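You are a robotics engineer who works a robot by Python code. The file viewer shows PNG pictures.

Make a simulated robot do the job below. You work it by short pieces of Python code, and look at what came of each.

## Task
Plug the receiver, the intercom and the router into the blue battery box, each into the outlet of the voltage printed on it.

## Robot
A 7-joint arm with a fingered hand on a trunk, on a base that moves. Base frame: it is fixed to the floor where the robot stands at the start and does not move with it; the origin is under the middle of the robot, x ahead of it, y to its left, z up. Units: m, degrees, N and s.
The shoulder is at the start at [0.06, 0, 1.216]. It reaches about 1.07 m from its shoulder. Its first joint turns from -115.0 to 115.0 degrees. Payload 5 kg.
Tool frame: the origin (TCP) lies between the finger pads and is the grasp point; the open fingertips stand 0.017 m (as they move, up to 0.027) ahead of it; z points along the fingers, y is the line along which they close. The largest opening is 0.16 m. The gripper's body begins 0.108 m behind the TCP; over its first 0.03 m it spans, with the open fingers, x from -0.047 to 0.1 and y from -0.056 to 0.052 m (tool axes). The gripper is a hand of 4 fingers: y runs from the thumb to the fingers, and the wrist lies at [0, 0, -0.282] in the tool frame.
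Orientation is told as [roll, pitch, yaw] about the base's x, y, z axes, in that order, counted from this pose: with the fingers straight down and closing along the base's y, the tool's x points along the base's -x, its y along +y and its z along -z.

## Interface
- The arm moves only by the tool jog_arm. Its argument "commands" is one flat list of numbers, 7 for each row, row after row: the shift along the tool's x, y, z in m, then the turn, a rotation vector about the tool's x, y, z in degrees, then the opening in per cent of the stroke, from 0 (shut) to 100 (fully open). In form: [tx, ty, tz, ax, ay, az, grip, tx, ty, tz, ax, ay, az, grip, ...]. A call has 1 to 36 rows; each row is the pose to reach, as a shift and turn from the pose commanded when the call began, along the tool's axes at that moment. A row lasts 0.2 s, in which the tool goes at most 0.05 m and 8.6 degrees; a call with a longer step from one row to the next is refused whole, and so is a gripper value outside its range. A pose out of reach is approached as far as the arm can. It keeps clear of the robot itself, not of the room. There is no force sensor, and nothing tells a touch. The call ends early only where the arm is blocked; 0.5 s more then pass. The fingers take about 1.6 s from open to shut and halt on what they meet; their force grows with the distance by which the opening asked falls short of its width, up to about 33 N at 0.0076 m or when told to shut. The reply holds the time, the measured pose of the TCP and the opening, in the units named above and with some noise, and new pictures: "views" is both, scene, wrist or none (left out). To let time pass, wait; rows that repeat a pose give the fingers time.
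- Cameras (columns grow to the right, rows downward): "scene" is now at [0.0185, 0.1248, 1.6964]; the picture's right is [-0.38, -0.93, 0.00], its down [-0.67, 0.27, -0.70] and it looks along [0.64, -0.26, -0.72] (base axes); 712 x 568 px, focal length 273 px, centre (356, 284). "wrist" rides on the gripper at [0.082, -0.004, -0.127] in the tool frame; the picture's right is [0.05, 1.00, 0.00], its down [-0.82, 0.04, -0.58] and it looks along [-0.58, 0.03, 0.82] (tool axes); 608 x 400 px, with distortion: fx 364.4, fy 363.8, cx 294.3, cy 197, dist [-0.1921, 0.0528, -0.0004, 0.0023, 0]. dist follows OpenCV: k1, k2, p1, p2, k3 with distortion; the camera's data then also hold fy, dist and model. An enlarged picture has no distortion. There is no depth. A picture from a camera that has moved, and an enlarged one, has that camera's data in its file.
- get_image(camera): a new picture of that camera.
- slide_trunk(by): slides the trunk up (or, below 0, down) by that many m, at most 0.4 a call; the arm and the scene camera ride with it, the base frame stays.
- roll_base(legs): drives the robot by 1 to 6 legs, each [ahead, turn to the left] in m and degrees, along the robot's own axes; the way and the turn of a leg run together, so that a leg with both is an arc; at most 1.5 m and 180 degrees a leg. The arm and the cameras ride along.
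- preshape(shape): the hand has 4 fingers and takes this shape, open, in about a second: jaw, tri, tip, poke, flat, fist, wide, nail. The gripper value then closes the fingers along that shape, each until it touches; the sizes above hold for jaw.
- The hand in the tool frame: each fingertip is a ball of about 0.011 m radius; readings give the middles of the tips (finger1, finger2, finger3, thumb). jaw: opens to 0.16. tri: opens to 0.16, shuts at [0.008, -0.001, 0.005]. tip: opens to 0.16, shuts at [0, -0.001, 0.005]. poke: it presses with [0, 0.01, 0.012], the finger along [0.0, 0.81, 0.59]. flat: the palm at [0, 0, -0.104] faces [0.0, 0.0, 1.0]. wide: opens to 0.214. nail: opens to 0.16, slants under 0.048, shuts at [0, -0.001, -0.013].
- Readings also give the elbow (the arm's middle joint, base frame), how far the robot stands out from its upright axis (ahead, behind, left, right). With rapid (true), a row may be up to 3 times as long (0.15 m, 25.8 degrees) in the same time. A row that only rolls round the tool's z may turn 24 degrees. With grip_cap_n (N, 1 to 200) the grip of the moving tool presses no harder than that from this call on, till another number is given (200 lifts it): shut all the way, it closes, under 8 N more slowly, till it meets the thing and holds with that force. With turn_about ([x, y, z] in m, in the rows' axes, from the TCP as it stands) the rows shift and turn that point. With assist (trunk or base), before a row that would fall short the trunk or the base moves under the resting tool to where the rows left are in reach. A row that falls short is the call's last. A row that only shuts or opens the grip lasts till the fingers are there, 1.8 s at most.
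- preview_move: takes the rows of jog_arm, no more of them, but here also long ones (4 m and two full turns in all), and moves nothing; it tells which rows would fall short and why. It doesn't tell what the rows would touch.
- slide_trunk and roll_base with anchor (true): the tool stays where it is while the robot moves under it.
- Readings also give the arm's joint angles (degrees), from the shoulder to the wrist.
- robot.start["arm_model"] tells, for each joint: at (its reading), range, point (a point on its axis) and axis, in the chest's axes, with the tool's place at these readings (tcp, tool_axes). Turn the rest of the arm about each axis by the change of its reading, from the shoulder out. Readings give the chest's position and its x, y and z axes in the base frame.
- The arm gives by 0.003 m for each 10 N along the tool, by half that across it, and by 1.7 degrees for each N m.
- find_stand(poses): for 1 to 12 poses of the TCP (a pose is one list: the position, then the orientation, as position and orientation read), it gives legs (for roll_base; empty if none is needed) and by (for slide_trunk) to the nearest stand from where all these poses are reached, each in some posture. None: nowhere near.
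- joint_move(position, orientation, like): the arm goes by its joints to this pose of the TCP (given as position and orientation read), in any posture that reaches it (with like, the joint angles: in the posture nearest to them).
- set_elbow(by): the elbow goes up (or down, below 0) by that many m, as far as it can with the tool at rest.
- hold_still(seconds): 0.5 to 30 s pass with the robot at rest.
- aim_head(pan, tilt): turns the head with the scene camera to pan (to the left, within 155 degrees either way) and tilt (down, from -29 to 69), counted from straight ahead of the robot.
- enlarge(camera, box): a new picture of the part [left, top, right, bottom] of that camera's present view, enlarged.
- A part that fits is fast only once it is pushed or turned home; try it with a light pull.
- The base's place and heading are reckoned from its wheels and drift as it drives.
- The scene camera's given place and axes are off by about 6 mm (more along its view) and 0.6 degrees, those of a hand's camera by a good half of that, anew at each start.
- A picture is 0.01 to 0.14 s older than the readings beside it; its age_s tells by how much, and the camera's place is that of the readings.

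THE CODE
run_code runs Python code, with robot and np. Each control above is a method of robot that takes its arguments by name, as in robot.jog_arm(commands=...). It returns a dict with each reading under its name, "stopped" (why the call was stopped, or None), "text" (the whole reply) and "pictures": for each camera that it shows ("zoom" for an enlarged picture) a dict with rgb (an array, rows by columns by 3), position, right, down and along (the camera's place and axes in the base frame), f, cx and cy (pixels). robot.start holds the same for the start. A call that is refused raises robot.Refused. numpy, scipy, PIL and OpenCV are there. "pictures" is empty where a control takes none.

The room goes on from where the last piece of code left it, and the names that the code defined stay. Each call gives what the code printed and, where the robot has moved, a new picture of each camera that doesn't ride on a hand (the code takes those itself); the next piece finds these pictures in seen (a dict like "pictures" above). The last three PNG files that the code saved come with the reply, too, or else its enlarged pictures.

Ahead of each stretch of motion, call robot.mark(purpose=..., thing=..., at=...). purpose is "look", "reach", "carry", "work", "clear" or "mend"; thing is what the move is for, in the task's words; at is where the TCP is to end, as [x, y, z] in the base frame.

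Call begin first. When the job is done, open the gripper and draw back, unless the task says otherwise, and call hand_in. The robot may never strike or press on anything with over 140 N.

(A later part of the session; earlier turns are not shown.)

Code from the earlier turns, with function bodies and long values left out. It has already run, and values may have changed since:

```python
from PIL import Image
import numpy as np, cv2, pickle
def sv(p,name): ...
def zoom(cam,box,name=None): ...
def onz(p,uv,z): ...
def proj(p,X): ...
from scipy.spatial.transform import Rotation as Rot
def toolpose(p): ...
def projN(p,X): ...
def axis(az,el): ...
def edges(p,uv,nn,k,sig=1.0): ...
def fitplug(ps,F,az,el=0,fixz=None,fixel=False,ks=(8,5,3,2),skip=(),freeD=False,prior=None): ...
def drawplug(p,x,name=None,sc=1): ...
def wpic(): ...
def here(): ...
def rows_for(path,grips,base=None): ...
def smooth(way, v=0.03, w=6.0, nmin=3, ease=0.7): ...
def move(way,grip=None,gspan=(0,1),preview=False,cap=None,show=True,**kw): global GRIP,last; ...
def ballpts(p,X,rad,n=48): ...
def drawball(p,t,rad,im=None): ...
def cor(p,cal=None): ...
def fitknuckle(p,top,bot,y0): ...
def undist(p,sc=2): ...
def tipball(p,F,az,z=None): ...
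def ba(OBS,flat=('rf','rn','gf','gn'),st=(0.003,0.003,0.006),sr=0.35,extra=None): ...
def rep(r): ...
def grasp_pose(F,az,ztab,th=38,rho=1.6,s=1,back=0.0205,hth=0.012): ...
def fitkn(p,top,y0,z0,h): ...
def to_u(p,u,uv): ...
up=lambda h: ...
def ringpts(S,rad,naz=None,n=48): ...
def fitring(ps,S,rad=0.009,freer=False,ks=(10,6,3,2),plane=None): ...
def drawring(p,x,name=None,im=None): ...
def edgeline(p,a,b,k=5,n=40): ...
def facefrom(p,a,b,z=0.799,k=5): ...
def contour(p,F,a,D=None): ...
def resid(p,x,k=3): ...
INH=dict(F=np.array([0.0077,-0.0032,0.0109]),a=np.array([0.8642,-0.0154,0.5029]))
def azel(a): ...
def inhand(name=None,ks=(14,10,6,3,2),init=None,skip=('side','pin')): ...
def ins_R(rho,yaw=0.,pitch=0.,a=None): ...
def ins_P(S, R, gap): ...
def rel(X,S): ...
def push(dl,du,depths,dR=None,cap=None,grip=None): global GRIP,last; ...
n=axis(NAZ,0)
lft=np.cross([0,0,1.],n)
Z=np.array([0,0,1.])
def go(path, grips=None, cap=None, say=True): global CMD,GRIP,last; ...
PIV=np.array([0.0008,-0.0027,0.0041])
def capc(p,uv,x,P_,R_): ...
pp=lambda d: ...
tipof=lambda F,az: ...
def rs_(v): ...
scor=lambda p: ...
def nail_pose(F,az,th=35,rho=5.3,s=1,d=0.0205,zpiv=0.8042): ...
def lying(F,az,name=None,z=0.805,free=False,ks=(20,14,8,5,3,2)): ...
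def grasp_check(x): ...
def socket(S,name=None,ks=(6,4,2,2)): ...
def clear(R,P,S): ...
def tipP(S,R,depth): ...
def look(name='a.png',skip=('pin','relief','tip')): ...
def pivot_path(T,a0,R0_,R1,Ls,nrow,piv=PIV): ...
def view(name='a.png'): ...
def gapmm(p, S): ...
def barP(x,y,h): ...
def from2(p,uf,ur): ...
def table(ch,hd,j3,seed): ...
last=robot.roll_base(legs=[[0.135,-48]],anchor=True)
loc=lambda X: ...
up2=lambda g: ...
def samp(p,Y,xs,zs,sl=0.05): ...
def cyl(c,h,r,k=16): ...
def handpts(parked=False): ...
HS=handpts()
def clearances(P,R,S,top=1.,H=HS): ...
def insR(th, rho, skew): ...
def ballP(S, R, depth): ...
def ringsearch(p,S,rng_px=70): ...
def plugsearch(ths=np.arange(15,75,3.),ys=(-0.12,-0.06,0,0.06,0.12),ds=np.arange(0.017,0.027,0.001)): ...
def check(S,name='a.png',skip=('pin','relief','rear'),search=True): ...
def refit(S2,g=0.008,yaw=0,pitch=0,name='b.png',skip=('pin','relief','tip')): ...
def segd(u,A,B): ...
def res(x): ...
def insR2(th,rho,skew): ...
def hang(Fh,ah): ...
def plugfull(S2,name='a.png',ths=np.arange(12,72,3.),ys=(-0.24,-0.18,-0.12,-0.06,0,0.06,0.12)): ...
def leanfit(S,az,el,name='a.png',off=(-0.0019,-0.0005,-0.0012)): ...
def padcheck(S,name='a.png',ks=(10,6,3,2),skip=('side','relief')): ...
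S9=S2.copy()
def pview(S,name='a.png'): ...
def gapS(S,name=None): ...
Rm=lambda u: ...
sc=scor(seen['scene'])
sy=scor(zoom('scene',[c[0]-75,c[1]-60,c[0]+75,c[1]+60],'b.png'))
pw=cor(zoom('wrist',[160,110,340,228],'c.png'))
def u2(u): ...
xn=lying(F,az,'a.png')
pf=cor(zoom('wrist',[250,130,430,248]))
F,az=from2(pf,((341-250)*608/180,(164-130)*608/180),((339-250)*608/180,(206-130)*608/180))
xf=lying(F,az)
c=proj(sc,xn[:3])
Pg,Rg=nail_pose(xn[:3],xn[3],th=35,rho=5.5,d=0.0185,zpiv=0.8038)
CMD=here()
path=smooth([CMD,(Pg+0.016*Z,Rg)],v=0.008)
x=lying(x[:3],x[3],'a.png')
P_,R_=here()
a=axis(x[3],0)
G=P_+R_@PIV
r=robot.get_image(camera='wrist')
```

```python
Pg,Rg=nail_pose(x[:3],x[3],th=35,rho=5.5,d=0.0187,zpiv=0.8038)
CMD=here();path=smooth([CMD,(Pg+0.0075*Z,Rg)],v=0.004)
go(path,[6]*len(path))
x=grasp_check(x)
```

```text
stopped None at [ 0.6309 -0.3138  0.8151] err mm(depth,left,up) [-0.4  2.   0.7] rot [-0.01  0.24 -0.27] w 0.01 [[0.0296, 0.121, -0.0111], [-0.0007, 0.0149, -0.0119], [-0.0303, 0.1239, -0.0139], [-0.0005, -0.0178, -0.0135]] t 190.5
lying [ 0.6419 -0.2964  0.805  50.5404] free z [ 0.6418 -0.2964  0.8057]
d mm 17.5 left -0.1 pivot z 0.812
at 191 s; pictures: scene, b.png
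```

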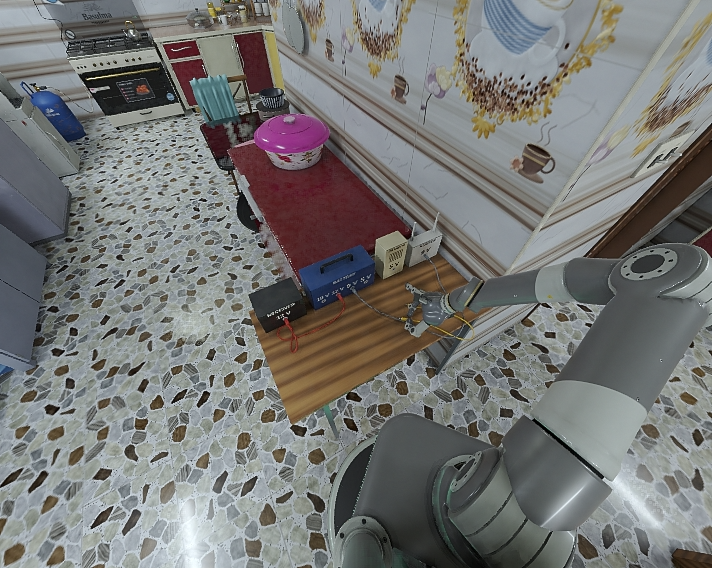

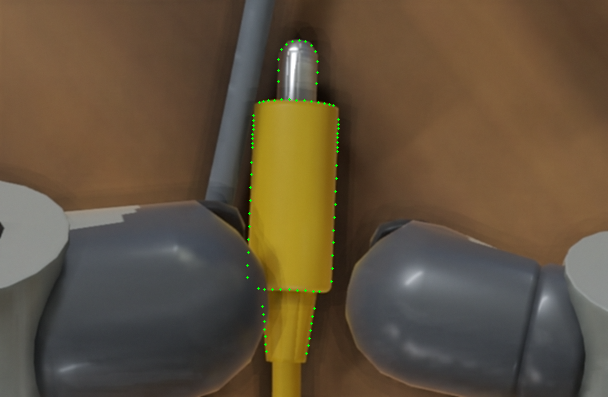

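```python
a=axis(x[3],0);P0,R0=CMD
P1=P0-0.0085*Z+0.0006*np.cross(Z,a)-0.0010*a
go(smooth([CMD,(P1,R0)],v=0.003))
x=grasp_check(x);sv(wpic(),'a.png')
```

```text
stopped None at [ 0.6288 -0.3157  0.8071] err mm(depth,left,up) [-1.4  0.6  1.2] rot [ 0.13  0.21 -0.17] w 0.01 [[0.0296, 0.121, -0.0111], [-0.0007, 0.0149, -0.0119], [-0.0303, 0.1239, -0.0139], [0.0006, -0.0171, -0.0146]] t 191.5
lying [ 0.6416 -0.2976  0.805  50.4893] free z [ 0.6415 -0.2976  0.8053]
d mm 19.1 left 0.7 pivot z 0.804
at 192 s; pictures: scene, b.png, a.png
```

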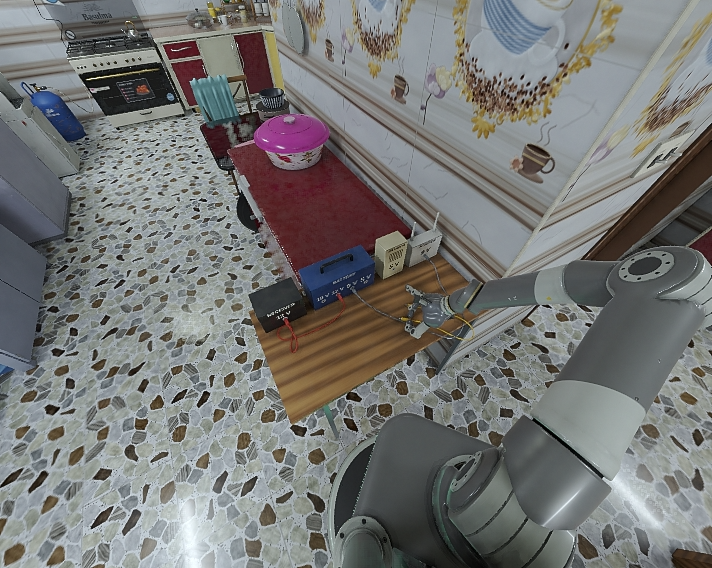

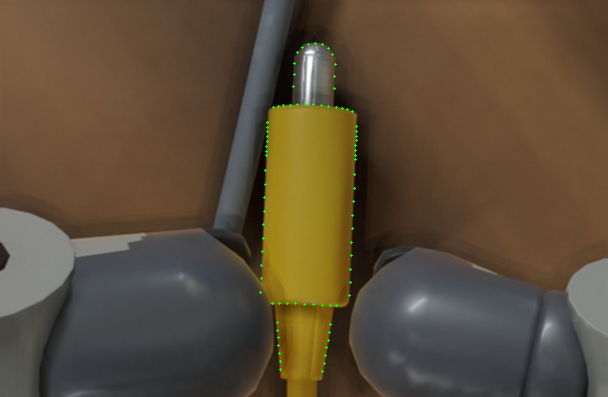

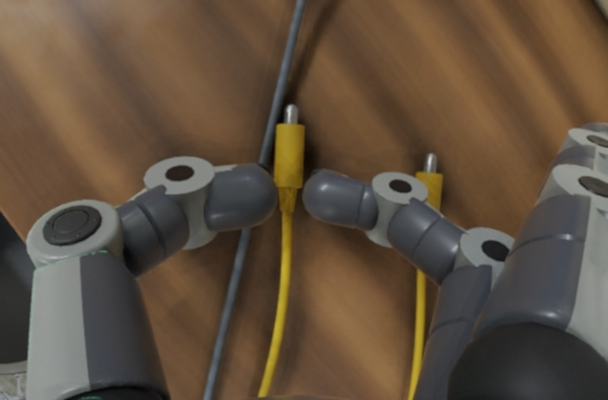

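```python
P0,R0=CMD;P1=P0-0.0006*Z
go([(P1,R0),(P1,R0)],[6,0],cap=5)
robot.mark(purpose='carry',thing='yellow plug to the 5 V outlet of the battery box',at=[0.795,-0.25,0.84])
go([(P1+k*Z,R0) for k in (0.005,0.013,0.021,0.029)])
a=R0.T@axis(x[3],0);INH.update(F=PIV+0.019*a,a=a)
xp,ps=inhand('a.png',skip=('pin','relief'),ks=(10,6,3,2));sv(wpic(),'b.png')
d=(INH['F']-PIV)@INH['a'];print(d,INH['F']-d*INH['a'])
```

```text
stopped None at [ 0.6288 -0.317   0.8067] err mm(depth,left,up) [-1.5 -0.7  1.3] rot [-0.44  0.   -0.18] w 0.0039 [[0.0293, 0.1131, -0.0063], [0.0, 0.0117, -0.0117], [-0.0297, 0.1189, -0.0099], [-0.0001, -0.0159, -0.0142]] t 192.8
stopped None at [ 0.63   -0.3168  0.8347] err mm(depth,left,up) [-0.3 -0.6  0.4] rot [-0.05  0.25 -0.25] w 0.0032 [[0.0298, 0.1002, 0.002], [0.0, 0.0117, -0.0117], [-0.0303, 0.1005, 0.0006], [-0.0001, -0.0159, -0.0142]] t 193.9
plug F [ 0.6412 -0.2985  0.8354] az,el [51.1  -6.75] tip [ 0.6471 -0.2912  0.8343] | tool [17.98 -3.03 11.36] [ 0.7493 -0.0247  0.6618] th_eff 41.5 res 0.0
0.017681049257902502 [ 0.0047 -0.0026 -0.0003]
at 194 s; pictures: scene, a.png, b.png
```

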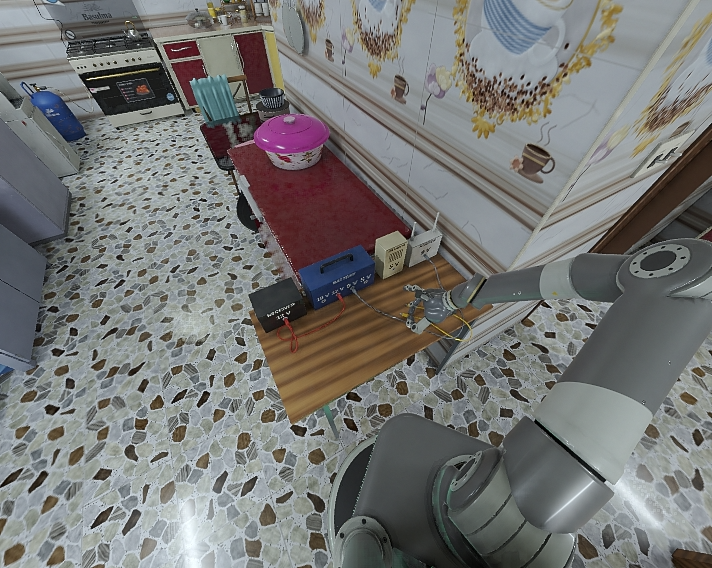

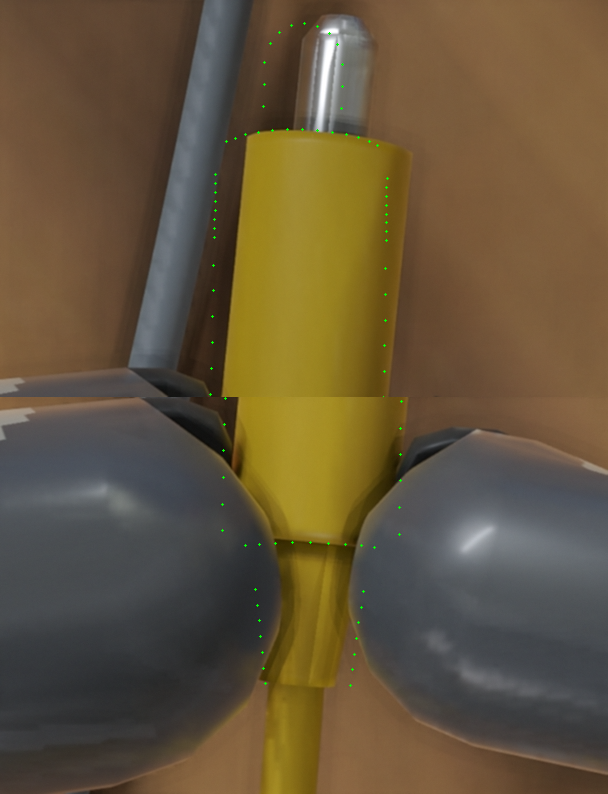

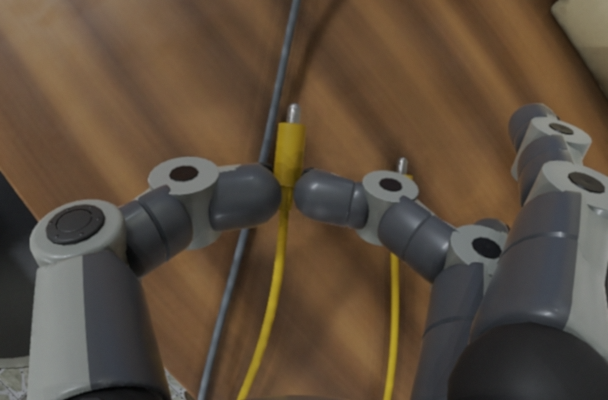

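```python
a=np.array([np.cos(np.radians(35)),0.07,np.sin(np.radians(35))]);a/=np.linalg.norm(a);INH.update(F=PIV+0.019*a,a=a)
xp,ps=inhand('a.png',skip=('pin','relief'),ks=(10,6,3,2))
d=(INH['F']-PIV)@INH['a'];print(d,INH['F']-d*INH['a'])
S5V=S9-0.0603*lft;S5V[2]=0.8377;SS=S5V
R1=ins_R(7,yaw=-6,pitch=6);P1=ballP(SS,R1,-0.011)
print('th',np.degrees(np.arccos(-R1[2,2])),clearances(ballP(SS,R1,0.0022),R1,SS,0.134))
P0,R0=CMD;rv=Rot.from_matrix(R1@R0.T).as_rotvec();print(np.degrees(np.linalg.norm(rv)))
Rm=lambda u:Rot.from_rotvec(rv*u).as_matrix()@R0
way=[CMD,(np.array([0.69,-0.275,0.858]),Rm(0.5)),(P1-0.035*n+0.012*Z,Rm(0.92)),(P1,R1)]
path=smooth(way,v=0.018,w=5)
print(len(path),robot.preview_move(commands=rows_for(path,[0]*len(path),CMD))['text'])
print([clearances(p_,R,SS,1)['face'] for p_,R in path])
```

```text
plug F [ 0.644  -0.2988  0.8316] az,el [47.3   2.04] tip [ 0.6504 -0.2919  0.8319] | tool [16.97 -1.04 15.49] [0.8369 0.0553 0.5446] th_eff 33.1 res 0.0
0.01982546294285791 [ 0.0004 -0.0021  0.0047]
th 39.277258762962354 {'table': 19.2, 'right': 106.7, 'face': -0.8, 'over': 0.8}
50.92656296206358
13 every row is in reach
fingertips at the last pose, as now bent (base frame): [[0.808, -0.348, 0.866], [0.778, -0.261, 0.847], [0.761, -0.353, 0.83], [0.776, -0.233, 0.845]]
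[101.0, 96.7, 91.0, 84.4, 77.4, 70.1, 62.2, 54.2, 46.3, 38.2, 27.1, 18.2, 12.4]
at 194 s; pictures: scene, a.png
```

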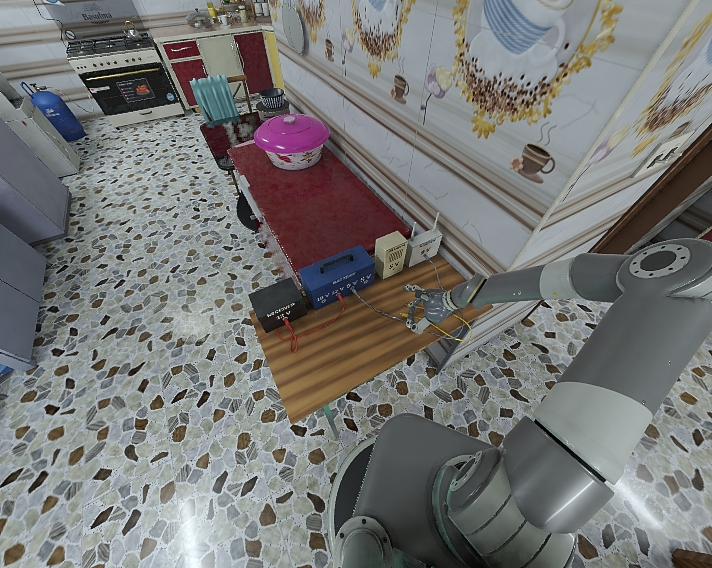

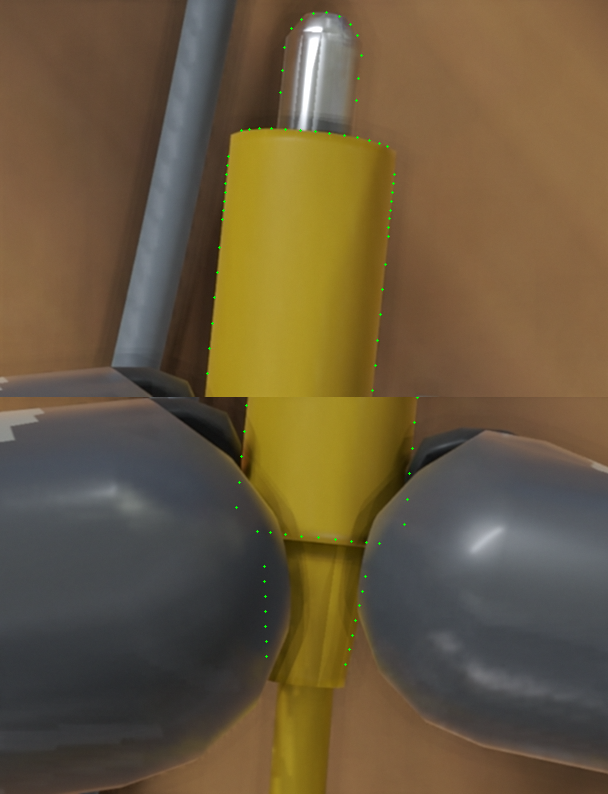

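```python
R1=insR(42,7,7);P1=ballP(SS,R1,-0.011)+0.001*lft*0-0.0015*Z;top=0.134
rv=Rot.from_matrix(R1@R0.T).as_rotvec();Rm=lambda u:Rot.from_rotvec(rv*u).as_matrix()@R0
way=[CMD,(np.array([0.69,-0.275,0.858]),Rm(0.5)),(P1-0.035*n+0.012*Z,Rm(0.92)),(P1,R1)]
go(smooth(way,v=0.016,w=5),cap=14);print(last['joint angles'])
S2,xp,t=check(SS,'a.png',skip=('pin','relief'))
d=(INH['F']-PIV)@INH['a'];print(d,INH['F']-d*INH['a'])
```

```text
stopped None at [ 0.7847 -0.2472  0.8339] err mm(depth,left,up) [-1.7  0.5 -1.1] rot [-0.11 -0.04 -0.04] w 0.0024 [[0.0309, 0.0951, 0.004], [0.0, 0.0117, -0.0117], [-0.03, 0.0964, 0.0046], [-0.0001, -0.0159, -0.0142]] t 197.1
[13.6, 75.5, 53.7, 115.5, 43.2, -52.0, 16.2]
socket [ 0.8302 -0.2483  0.8359] res 0.25
[(110, np.float64(27.053161053182684), np.float64(0.05530402044981549), np.float64(0.02)), (109, np.float64(33.053161053182684), np.float64(0.05530402044981549), np.float64(0.02)), (109, np.float64(30.053161053182684), np.float64(0.05530402044981549), np.float64(0.02)), (108, np.float64(27.053161053182684), np.float64(-0.004695979550184505), np.float64(0.02)), (107, np.float64(36.053161053182684), np.float64(0.05530402044981549), np.float64(0.02))]
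plug F [ 0.8079 -0.2476  0.8349] az,el [-4.9  12.74] tip [ 0.817  -0.2484  0.837 ] | tool [17.74 -1.22 14.91] [0.8623 0.0389 0.5049] th_eff 30.3 res 0.0
tip rel mm (depth,left,up) [-13.08   0.93   0.46] yaw -7.8 pitch 12.74
0.020120545934136782 [ 0.0004 -0.002   0.0047]
at 197 s; pictures: scene, a.png
```

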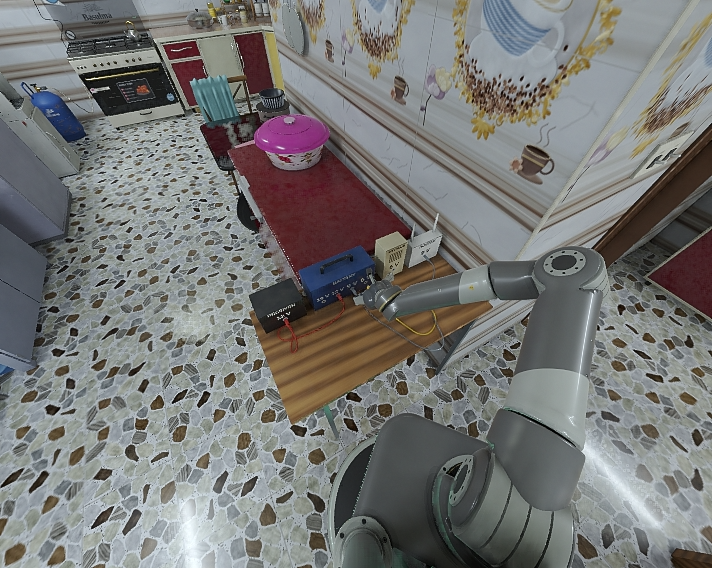

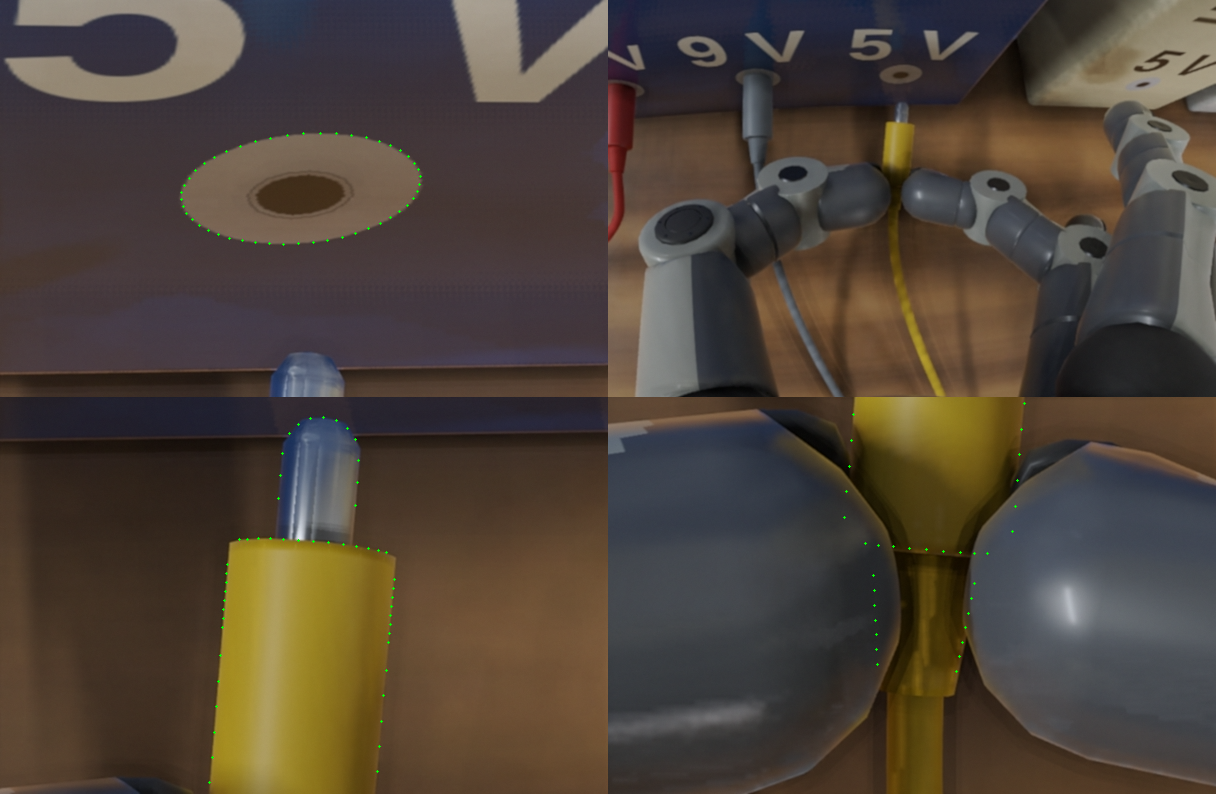

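```python
robot.mark(purpose='work',thing='yellow plug into the 5 V outlet',at=[0.806,-0.249,0.841])
P0,R0=CMD
go(smooth([CMD,(P0+0.0108*n-0.0007*lft,R0)],v=0.003))
S2,xp,t=check(SS,'a.png',skip=('pin','relief'),search=False)
print(clearances(here()[0]+(2.2e-3-t[0])*n,R0,S2,top))
```

```text
stopped None at [ 0.7966 -0.2487  0.8341] err mm(depth,left,up) [-0.6 -0.9 -0.9] rot [-0.07  0.04  0.18] w 0.0024 [[0.0309, 0.0951, 0.004], [0.0, 0.0117, -0.0117], [-0.03, 0.0964, 0.0046], [-0.0001, -0.0159, -0.0142]] t 198.3
socket [ 0.831  -0.249   0.8365] res 0.24
plug F [ 0.8198 -0.249   0.8351] az,el [-4.68 12.54] tip [ 0.829  -0.2497  0.8371] | tool [17.75 -1.21 14.9 ] [0.8614 0.0386 0.5064] th_eff 30.5 res 0.0
tip rel mm (depth,left,up) [-1.94 -0.32  0.07] yaw -7.58 pitch 12.54
{'table': 12.8, 'right': 105.0, 'face': 6.4, 'over': -6.4}
at 198 s; pictures: scene, a.png
```

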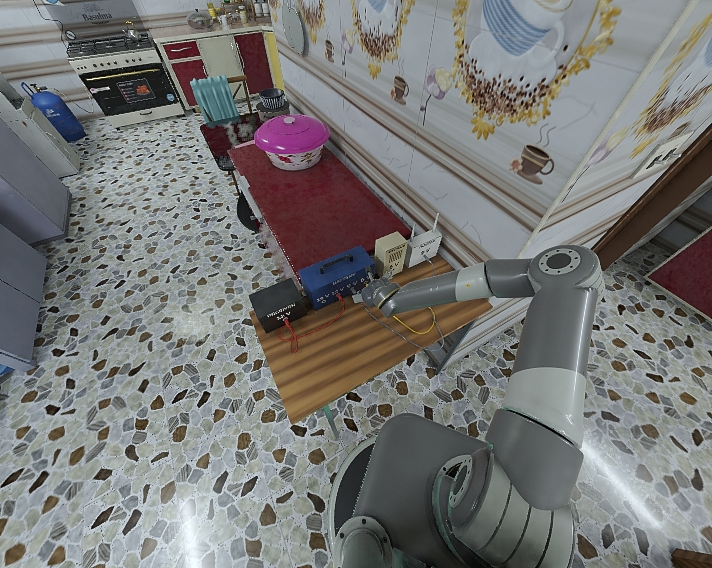

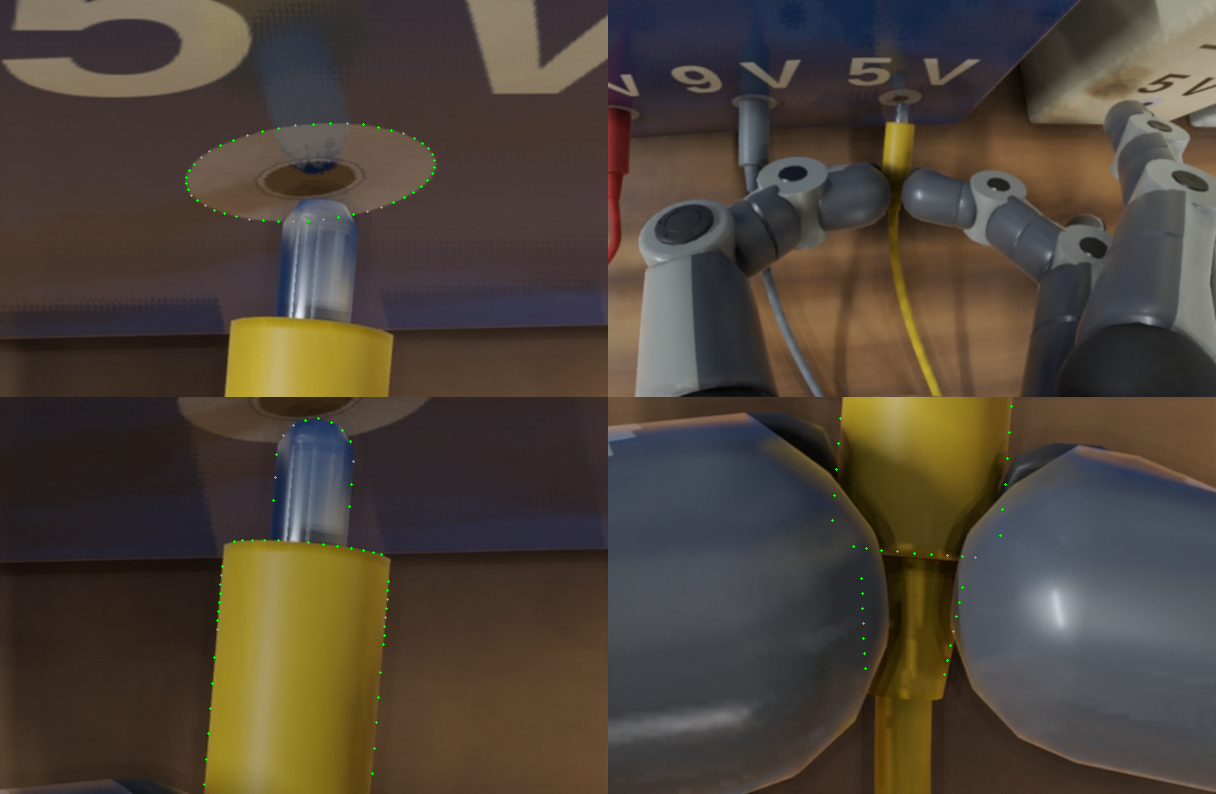

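```python
def mirrorview(S2,xp,name='a.png',dzs=(0,)):
    w=wpic();c=proj(w,S2);p=cor(zoom('wrist',[c[0]-50,c[1]-33,c[0]+50,c[1]+33]))
    a=axis(xp[3],xp[4]);B=xp[:3]+0.0067*a;C=np.array(p['position']);ray=(B-C)/np.linalg.norm(B-C)
    ims=[]
    for dz in dzs:
        B2=B+ray*dz/ray[2];M=B2-2*((B2-S2)@n)*n
        im=cv2.resize(cv2.convertScaleAbs(p['rgb'],alpha=2.0,beta=-30),None,fx=2,fy=2,interpolation=cv2.INTER_CUBIC)
        for X in (B2,M):
            wv=(C-X)/np.linalg.norm(C-X);e1=np.cross(wv,n);e1/=np.linalg.norm(e1);e2=np.cross(wv,e1)
            for an in np.radians(np.arange(0,360,12)):
                u=projN(p,X+0.00275*(np.cos(an)*e1+np.sin(an)*e2))[0]*2+0.5;cv2.circle(im,(int(round(u[0])),int(round(u[1]))),1,(0,255,0),-1)
        u=(projN(p,S2)[0]*2).astype(int);ims.append(im[u[1]-200:u[1]+200,u[0]-150:u[0]+150])
    Image.fromarray(np.hstack(ims)).save(name)
mirrorview(S2,xp,dzs=(0,-0.001,-0.002,0.001))
```

```text
at 198 s; pictures: a.png
```

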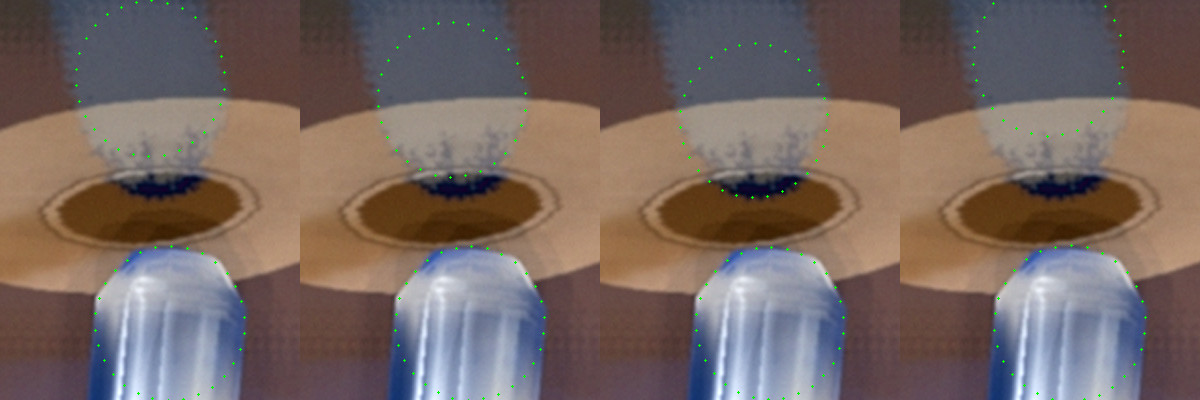

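```python
P0,R0=CMD
go(smooth([CMD,(P0+0.0009*Z+0.0002*lft+0.0012*n,R0),(P0+0.0009*Z+0.0003*lft+0.0035*n,R0)],v=0.0015))
S2,xp,t=check(SS,'a.png',skip=('pin','relief','tip'),search=False)
d=(INH['F']-PIV)@INH['a'];print(d,INH['F']-d*INH['a'])
```

```text
stopped None at [ 0.799  -0.2491  0.8359] err mm(depth,left,up) [-1.8 -1.7  0.1] rot [-0.14  0.05  0.14] w 0.0023 [[0.0309, 0.0951, 0.004], [0.0, 0.0117, -0.0117], [-0.03, 0.0964, 0.0046], [-0.0001, -0.0159, -0.0142]] t 199.1
socket [ 0.8306 -0.2499  0.8374] res 0.24
plug F [ 0.8222 -0.249   0.8363] az,el [-3.79 11.17] tip [ 0.8314 -0.2496  0.8382] | tool [17.37 -1.65 15.27] [0.8506 0.0202 0.5254] th_eff 31.7 res 0.0
tip rel mm (depth,left,up) [0.95 0.53 0.23] yaw -6.69 pitch 11.17
0.019980522406583292 [ 0.0004 -0.0021  0.0048]
at 199 s; pictures: scene, a.png
```

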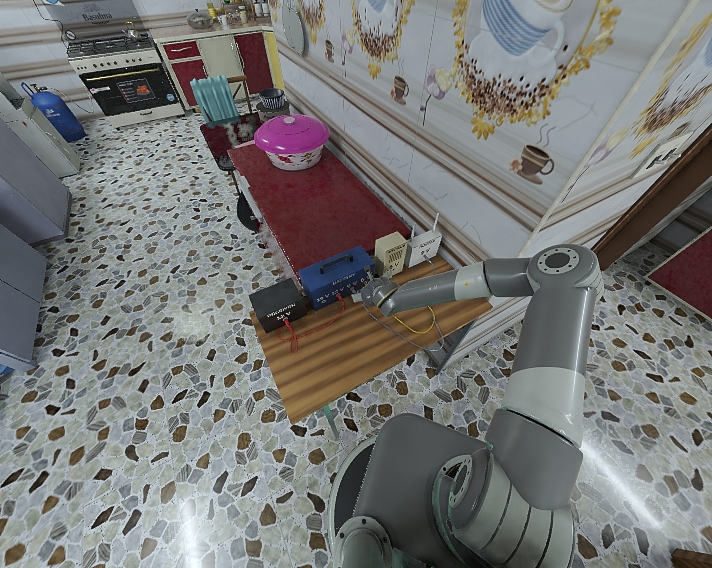

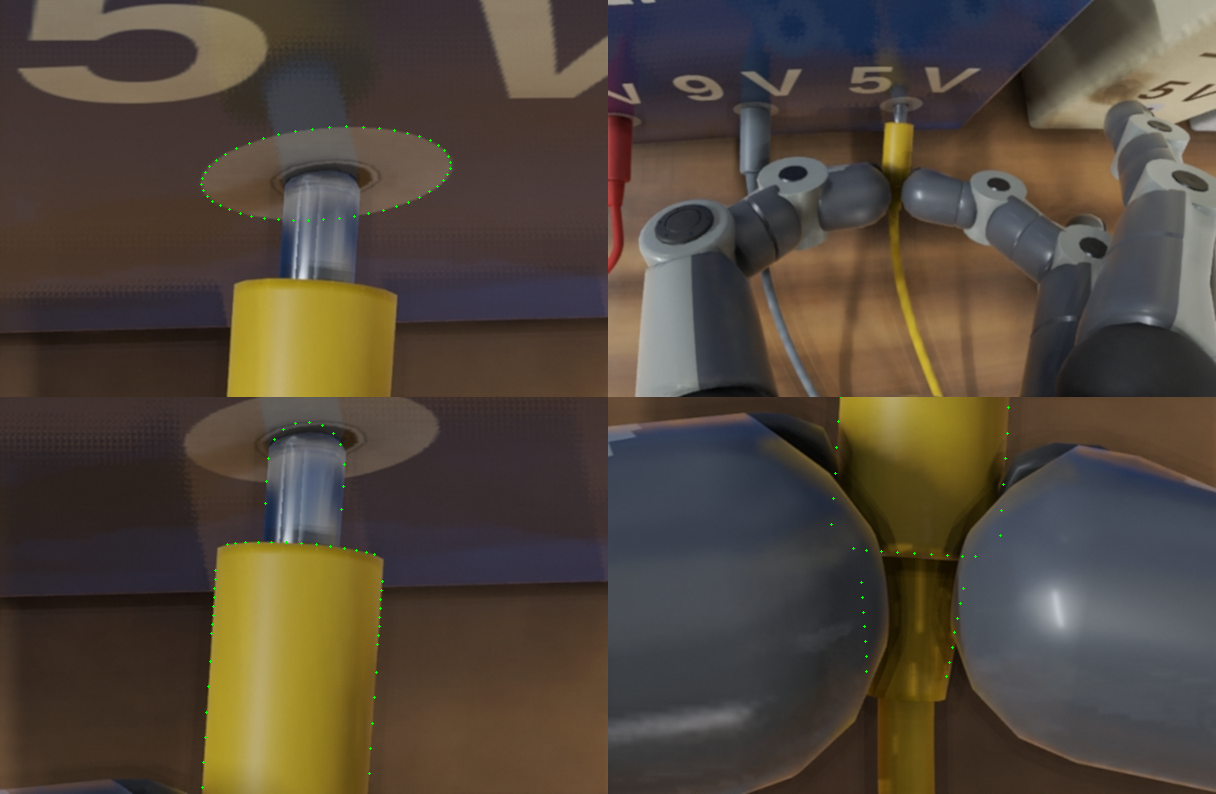

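```python
w=cor(wpic())
poly=np.array([(68,180),(80,196),(100,217),(130,241),(170,266),(220,290),(270,311)],float)
pp=np.vstack([np.linspace(a_,b_,30) for a_,b_ in zip(poly,poly[1:])])
cab=[]
for u in ((143,186),(160,277),(170,305),(183,340),(206,392)):
    zs=np.arange(0.80,0.845,0.0005);X=np.array([onz(w,u,z) for z in zs]);dd=[np.linalg.norm(pp-projN(sy,x_)[0],axis=1).min() for x_ in X];k=np.argmin(dd);cab.append(X[k]);print(u,(rel(X[k],S2)*1e3).round(1),round(dd[k],1))
cabp=np.vstack([np.linspace(a_,b_,20) for a_,b_ in zip([S9+0.001*n-0.026*n]+cab[:-1],cab)])
def thumbgap(P,R,op=0.):
    k1=P+R@[0,-0.040-op,-0.021];k2=P+R@[0,-0.062-op*0.7,-0.053]
    pts=P+(HS['thumb']-[0,op,0])@R.T
    d1=min(np.linalg.norm(pts-c_,axis=1).min() for c_ in cabp)-0.002
    d2=min(np.linalg.norm(np.linspace(k1,k2,20)-c_,axis=1).min() for c_ in cabp)-0.012-0.002
    return round(d1*1e3,1),round(d2*1e3,1)
for th,rho,sk in ((56,7,6),(56,4,6),(50,5,8),(46,4,9),(42,4,10)):
    R=insR(th,rho,sk);Pp=S2-0.020*n-R@PIV;print(th,rho,sk,clearances(Pp,R,S2,top),thumbgap(Pp,R),thumbgap(Pp,R,0.004))
```

```text
(143, 186) [-32.6  61.4   7.1] 0.4
(160, 277) [-67.1  56.5   7.1] 0.3
(170, 305) [-77.7  53.5   7.1] 0.5
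(183, 340) [-91.1  49.8   7.1] 0.9
(206, 392) [-111.8   43.2    7.1] 2.6
56 7 6 {'table': 14.0, 'right': 110.2, 'face': 3.2, 'over': -3.2} (np.float64(0.2), np.float64(-3.9)) (np.float64(-0.6), np.float64(-5.8))
56 4 6 {'table': 8.8, 'right': 109.3, 'face': 3.2, 'over': -3.2} (np.float64(-0.6), np.float64(-1.0)) (np.float64(1.2), np.float64(-2.9))
50 5 8 {'table': 12.5, 'right': 109.5, 'face': 4.4, 'over': -4.4} (np.float64(2.9), np.float64(0.7)) (np.float64(1.9), np.float64(-1.4))
46 4 9 {'table': 12.2, 'right': 110.4, 'face': 4.7, 'over': -4.7} (np.float64(4.1), np.float64(3.4)) (np.float64(0.4), np.float64(1.1))
42 4 10 {'table': 13.6, 'right': 110.8, 'face': 5.0, 'over': -5.0} (np.float64(4.4), np.float64(4.9)) (np.float64(1.0), np.float64(2.6))
at 199 s; pictures: none, as the robot has not moved
```

```python
P0,R0=CMD;d=(INH['F']-PIV)@INH['a'];PVT=INH['F']-d*INH['a'];a0=R0@INH['a'];Ls=d+0.0067
T=P0+R0@PVT+Ls*a0;R1=insR(50,5,8)
path=[]
for k,(p_,R) in enumerate(pivot_path(T,a0,R0,R1,Ls,6,piv=PVT)):
    u=min(1,(k+1)/2);path.append((p_+u*(0.0011*n-0.0004*lft)+0.0004*Z*(k+1)/6,R))
print([(rel(p_+R@PVT,S2)*1e3).round(1) for p_,R in path])
go(path,cap=11)
S2,_=socket(SS)
xp=refit(S2,0.0075,0,0,name='b.png')
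p,q=view()
```

```text
[array([-25.6,   4.7,  -4.4]), array([-25.2,   4. ,  -3.4]), array([-25.4,   3.3,  -2.2]), array([-25.5,   2.6,  -1.1]), array([-25.6,   2.1,  -0.1]), array([-25.6,   1.7,   0.6])]
stopped None at [ 0.7985 -0.2515  0.8408] err mm(depth,left,up) [-2.4 -0.5 -0.1] rot [-0.32  0.14 -0.02] w 0.0013 [[0.0294, 0.0946, 0.0042], [0.0, 0.0117, -0.0117], [-0.03, 0.0951, 0.0049], [0.0001, -0.0151, -0.0142]] t 200.5
socket [ 0.8303 -0.2488  0.8383] res 0.25
plug F [ 0.822  -0.2489  0.8387] az,el [1.91 0.66] tip [ 0.8314 -0.2486  0.8388] | tool [13.4  -4.85 18.97] [ 0.6476 -0.1213  0.7523] th_eff 49.3 res 0.0
tip rel mm [1.15 0.15 0.45] yaw -0.99 pitch 0.66 d 19.6 piv rel [-27.9   0.8   0.3]
at 200 s; pictures: scene, b.png, a.png
```

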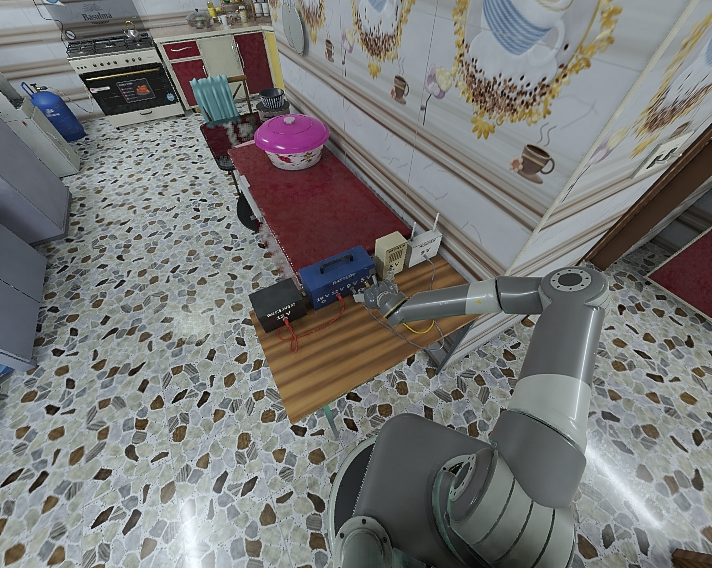

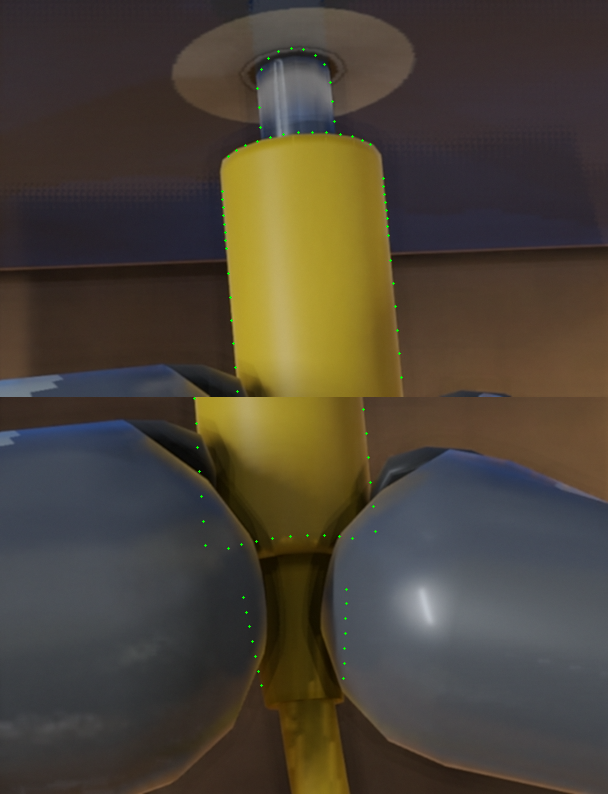

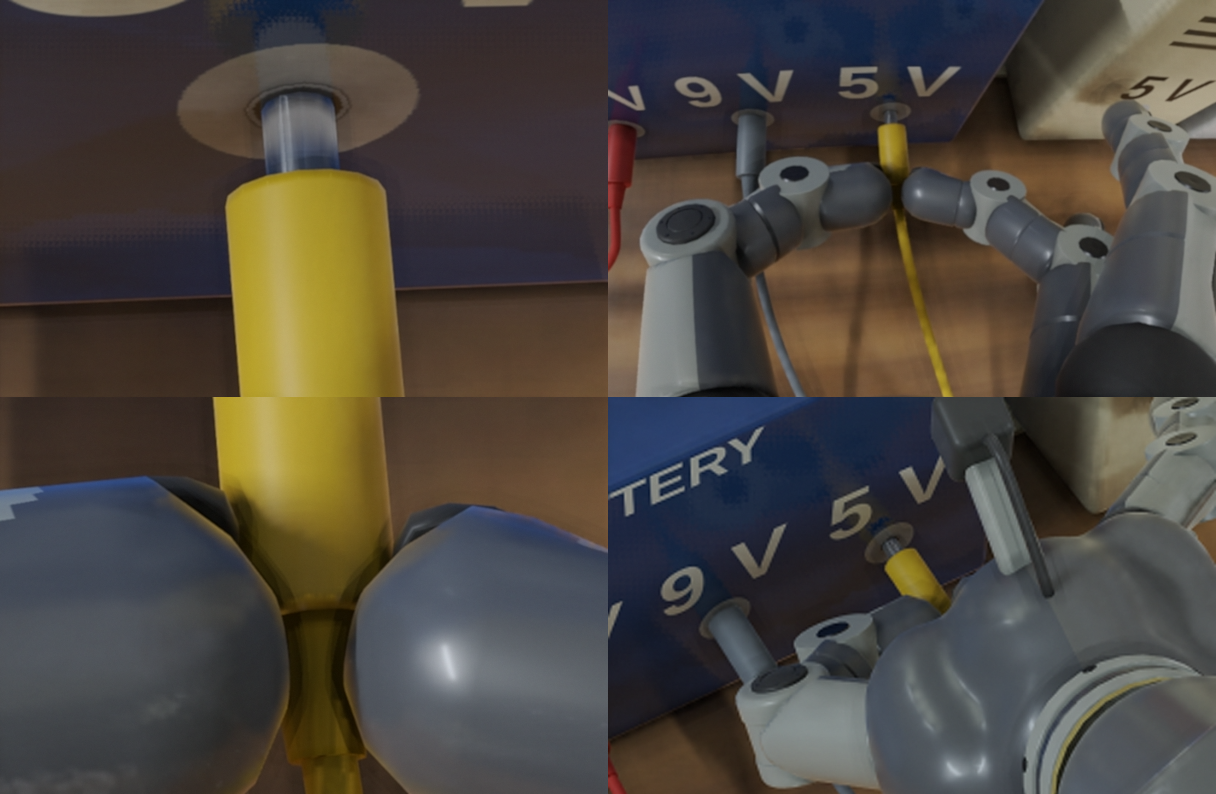

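```python
P0,R0=CMD
go([CMD]+smooth([CMD,(P0+0.012*n+0.0007*Z-0.0003*lft,R0)],v=0.002),cap=22)
p,q=view();print('gap',gapmm(p,S2))
w=wpic();c=proj(w,S2+0.0603*lft-0.006*n);p=zoom('wrist',[c[0]-50,c[1]-30,c[0]+50,c[1]+36],'b.png');print('grey gap',gapmm(p,S2+0.0603*lft))
```

```text
stopped None at [ 0.8063 -0.2499  0.8397] err mm(depth,left,up) [-6.5  1.1 -1.9] rot [-0.19  0.4   0.02] w 0.0006 [[0.0303, 0.0951, 0.0046], [0.0, 0.0117, -0.0117], [-0.0301, 0.0947, 0.0042], [0.0001, -0.0151, -0.0142]] t 202.1
gap 0.7
grey gap 0.5
at 202 s; pictures: scene, a.png, b.png
```

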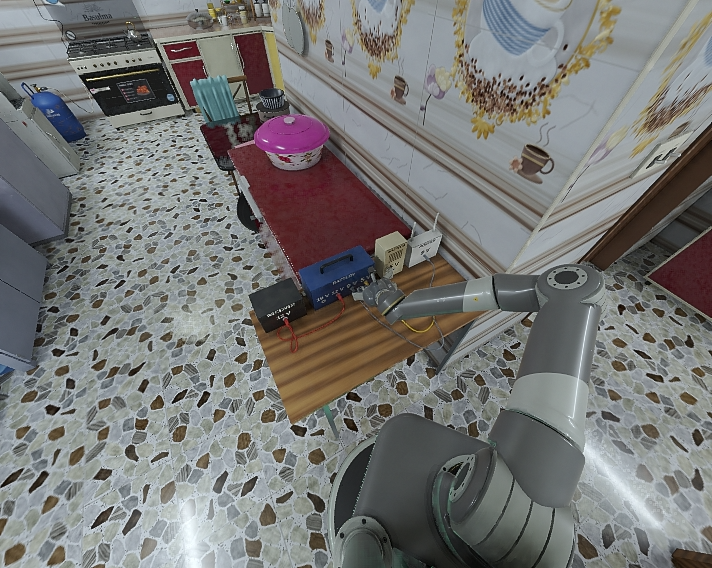

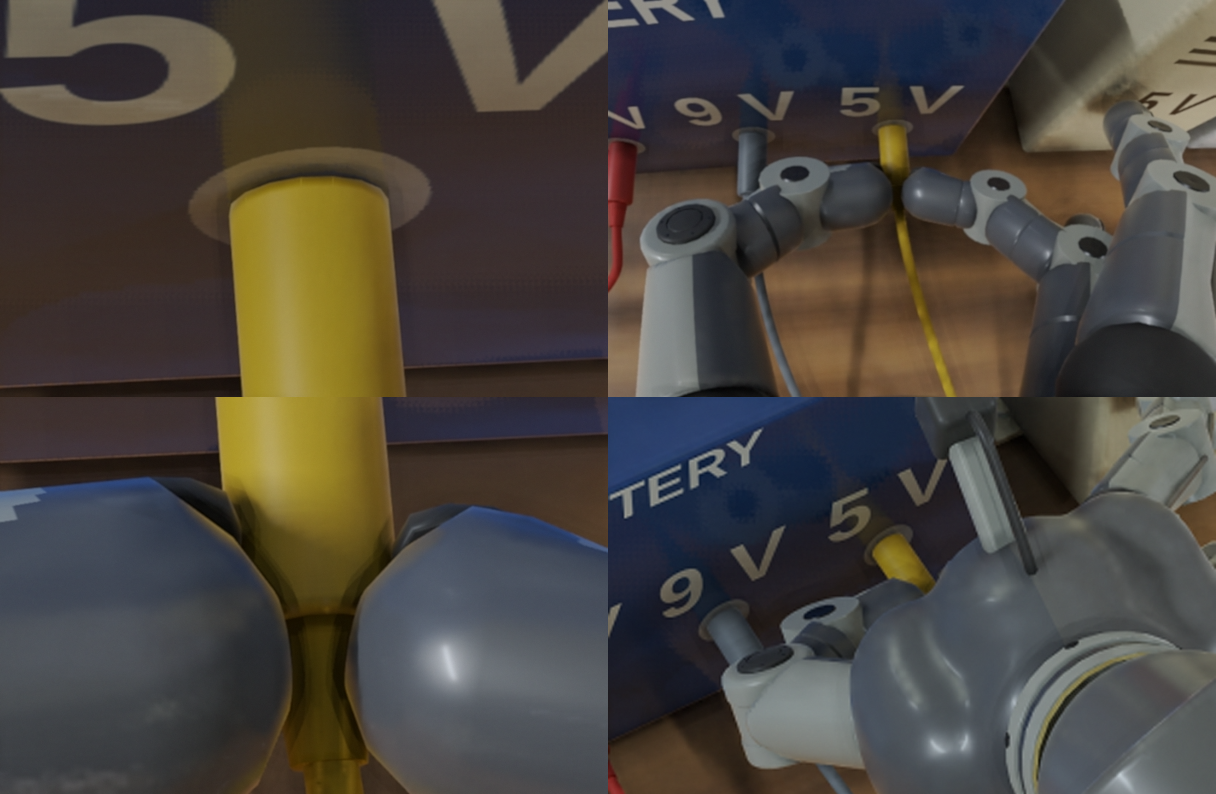

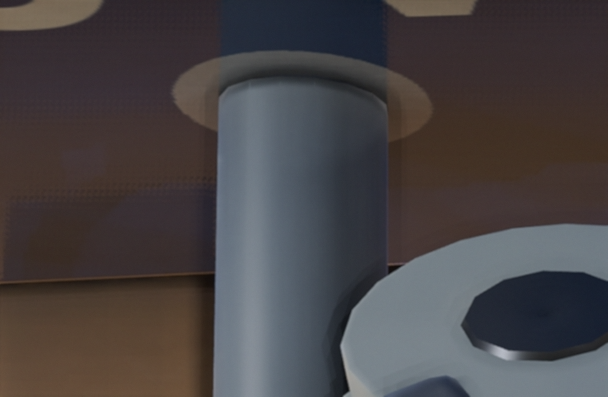

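```python
P0,R0=CMD
go(smooth([CMD,(P0+0.0014*Z-0.0004*lft+0.0005*n,R0)],v=0.0008))
p,q=view();print('gap',gapmm(p,S2))
w=wpic();c=proj(w,S2+0.0603*lft-0.006*n);p=zoom('wrist',[c[0]-50,c[1]-30,c[0]+50,c[1]+36],'b.png');print('grey gap',gapmm(p,S2+0.0603*lft))
```

```text
stopped None at [ 0.8068 -0.2501  0.8415] err mm(depth,left,up) [-6.5  1.2 -1.5] rot [-0.17  0.37 -0.07] w 0.0006 [[0.0303, 0.0951, 0.0046], [0.0, 0.0117, -0.0117], [-0.0301, 0.0947, 0.0042], [0.0001, -0.0151, -0.0142]] t 203.2
gap 0.2
grey gap 0.6
at 203 s; pictures: scene, a.png, b.png
```

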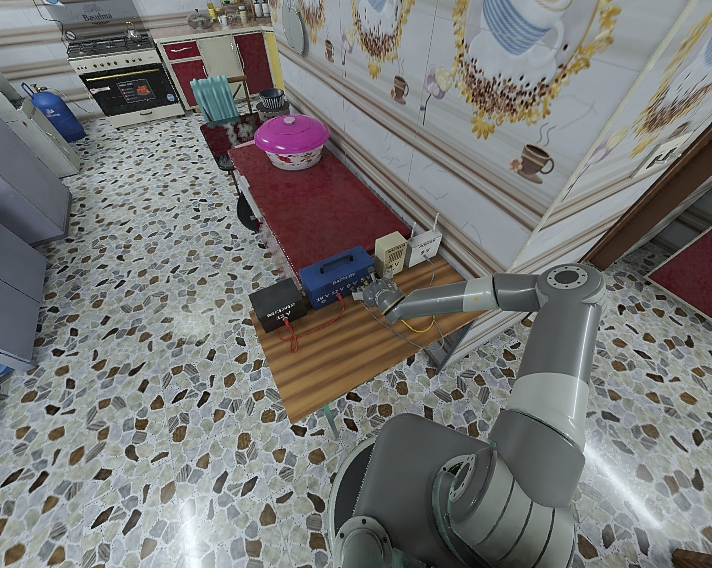

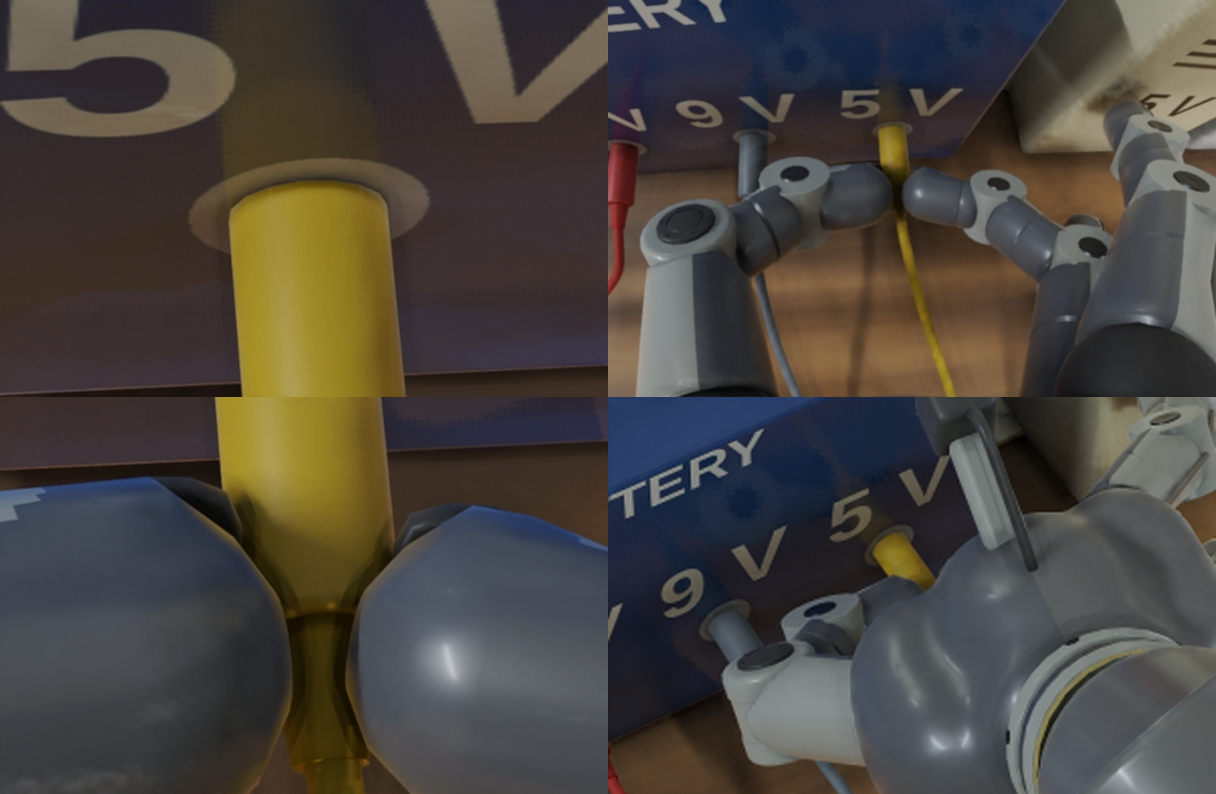

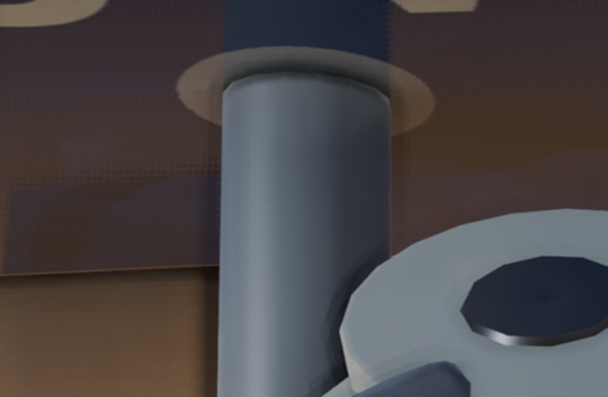

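```python
robot.mark(purpose='work',thing='light pull on the yellow plug in the 5 V outlet',at=[0.802,-0.251,0.842])
P0,R0=CMD
go([(P0-k*n-min(1,k/0.006)*0.0008*Z,R0) for k in (0.0025,0.005,0.0075,0.0095,0.011)],cap=3)
p,q=view();print('gap',gapmm(p,S2));S5V=S2.copy()
w=wpic();c=proj(w,S2+0.0603*lft-0.006*n);p=zoom('wrist',[c[0]-50,c[1]-30,c[0]+50,c[1]+36]);print('grey gap',gapmm(p,S2+0.0603*lft))
sc=scor(seen['scene']);c=proj(sc,[0.66,-0.36,0.805]);sy=scor(zoom('scene',[c[0]-75,c[1]-60,c[0]+75,c[1]+60],'b.png'))
```

```text
stopped None at [ 0.8026 -0.2525  0.8411] err mm(depth,left,up) [ 0.2 -1.  -1.1] rot [-0.26  0.27 -0.09] w 0.0011 [[0.0301, 0.103, 0.0], [0.0006, 0.0086, -0.0117], [-0.0299, 0.1032, 0.0], [0.0002, -0.0135, -0.0143]] t 204.6
gap 0.8
grey gap 0.6
at 205 s; pictures: scene, a.png, b.png
```

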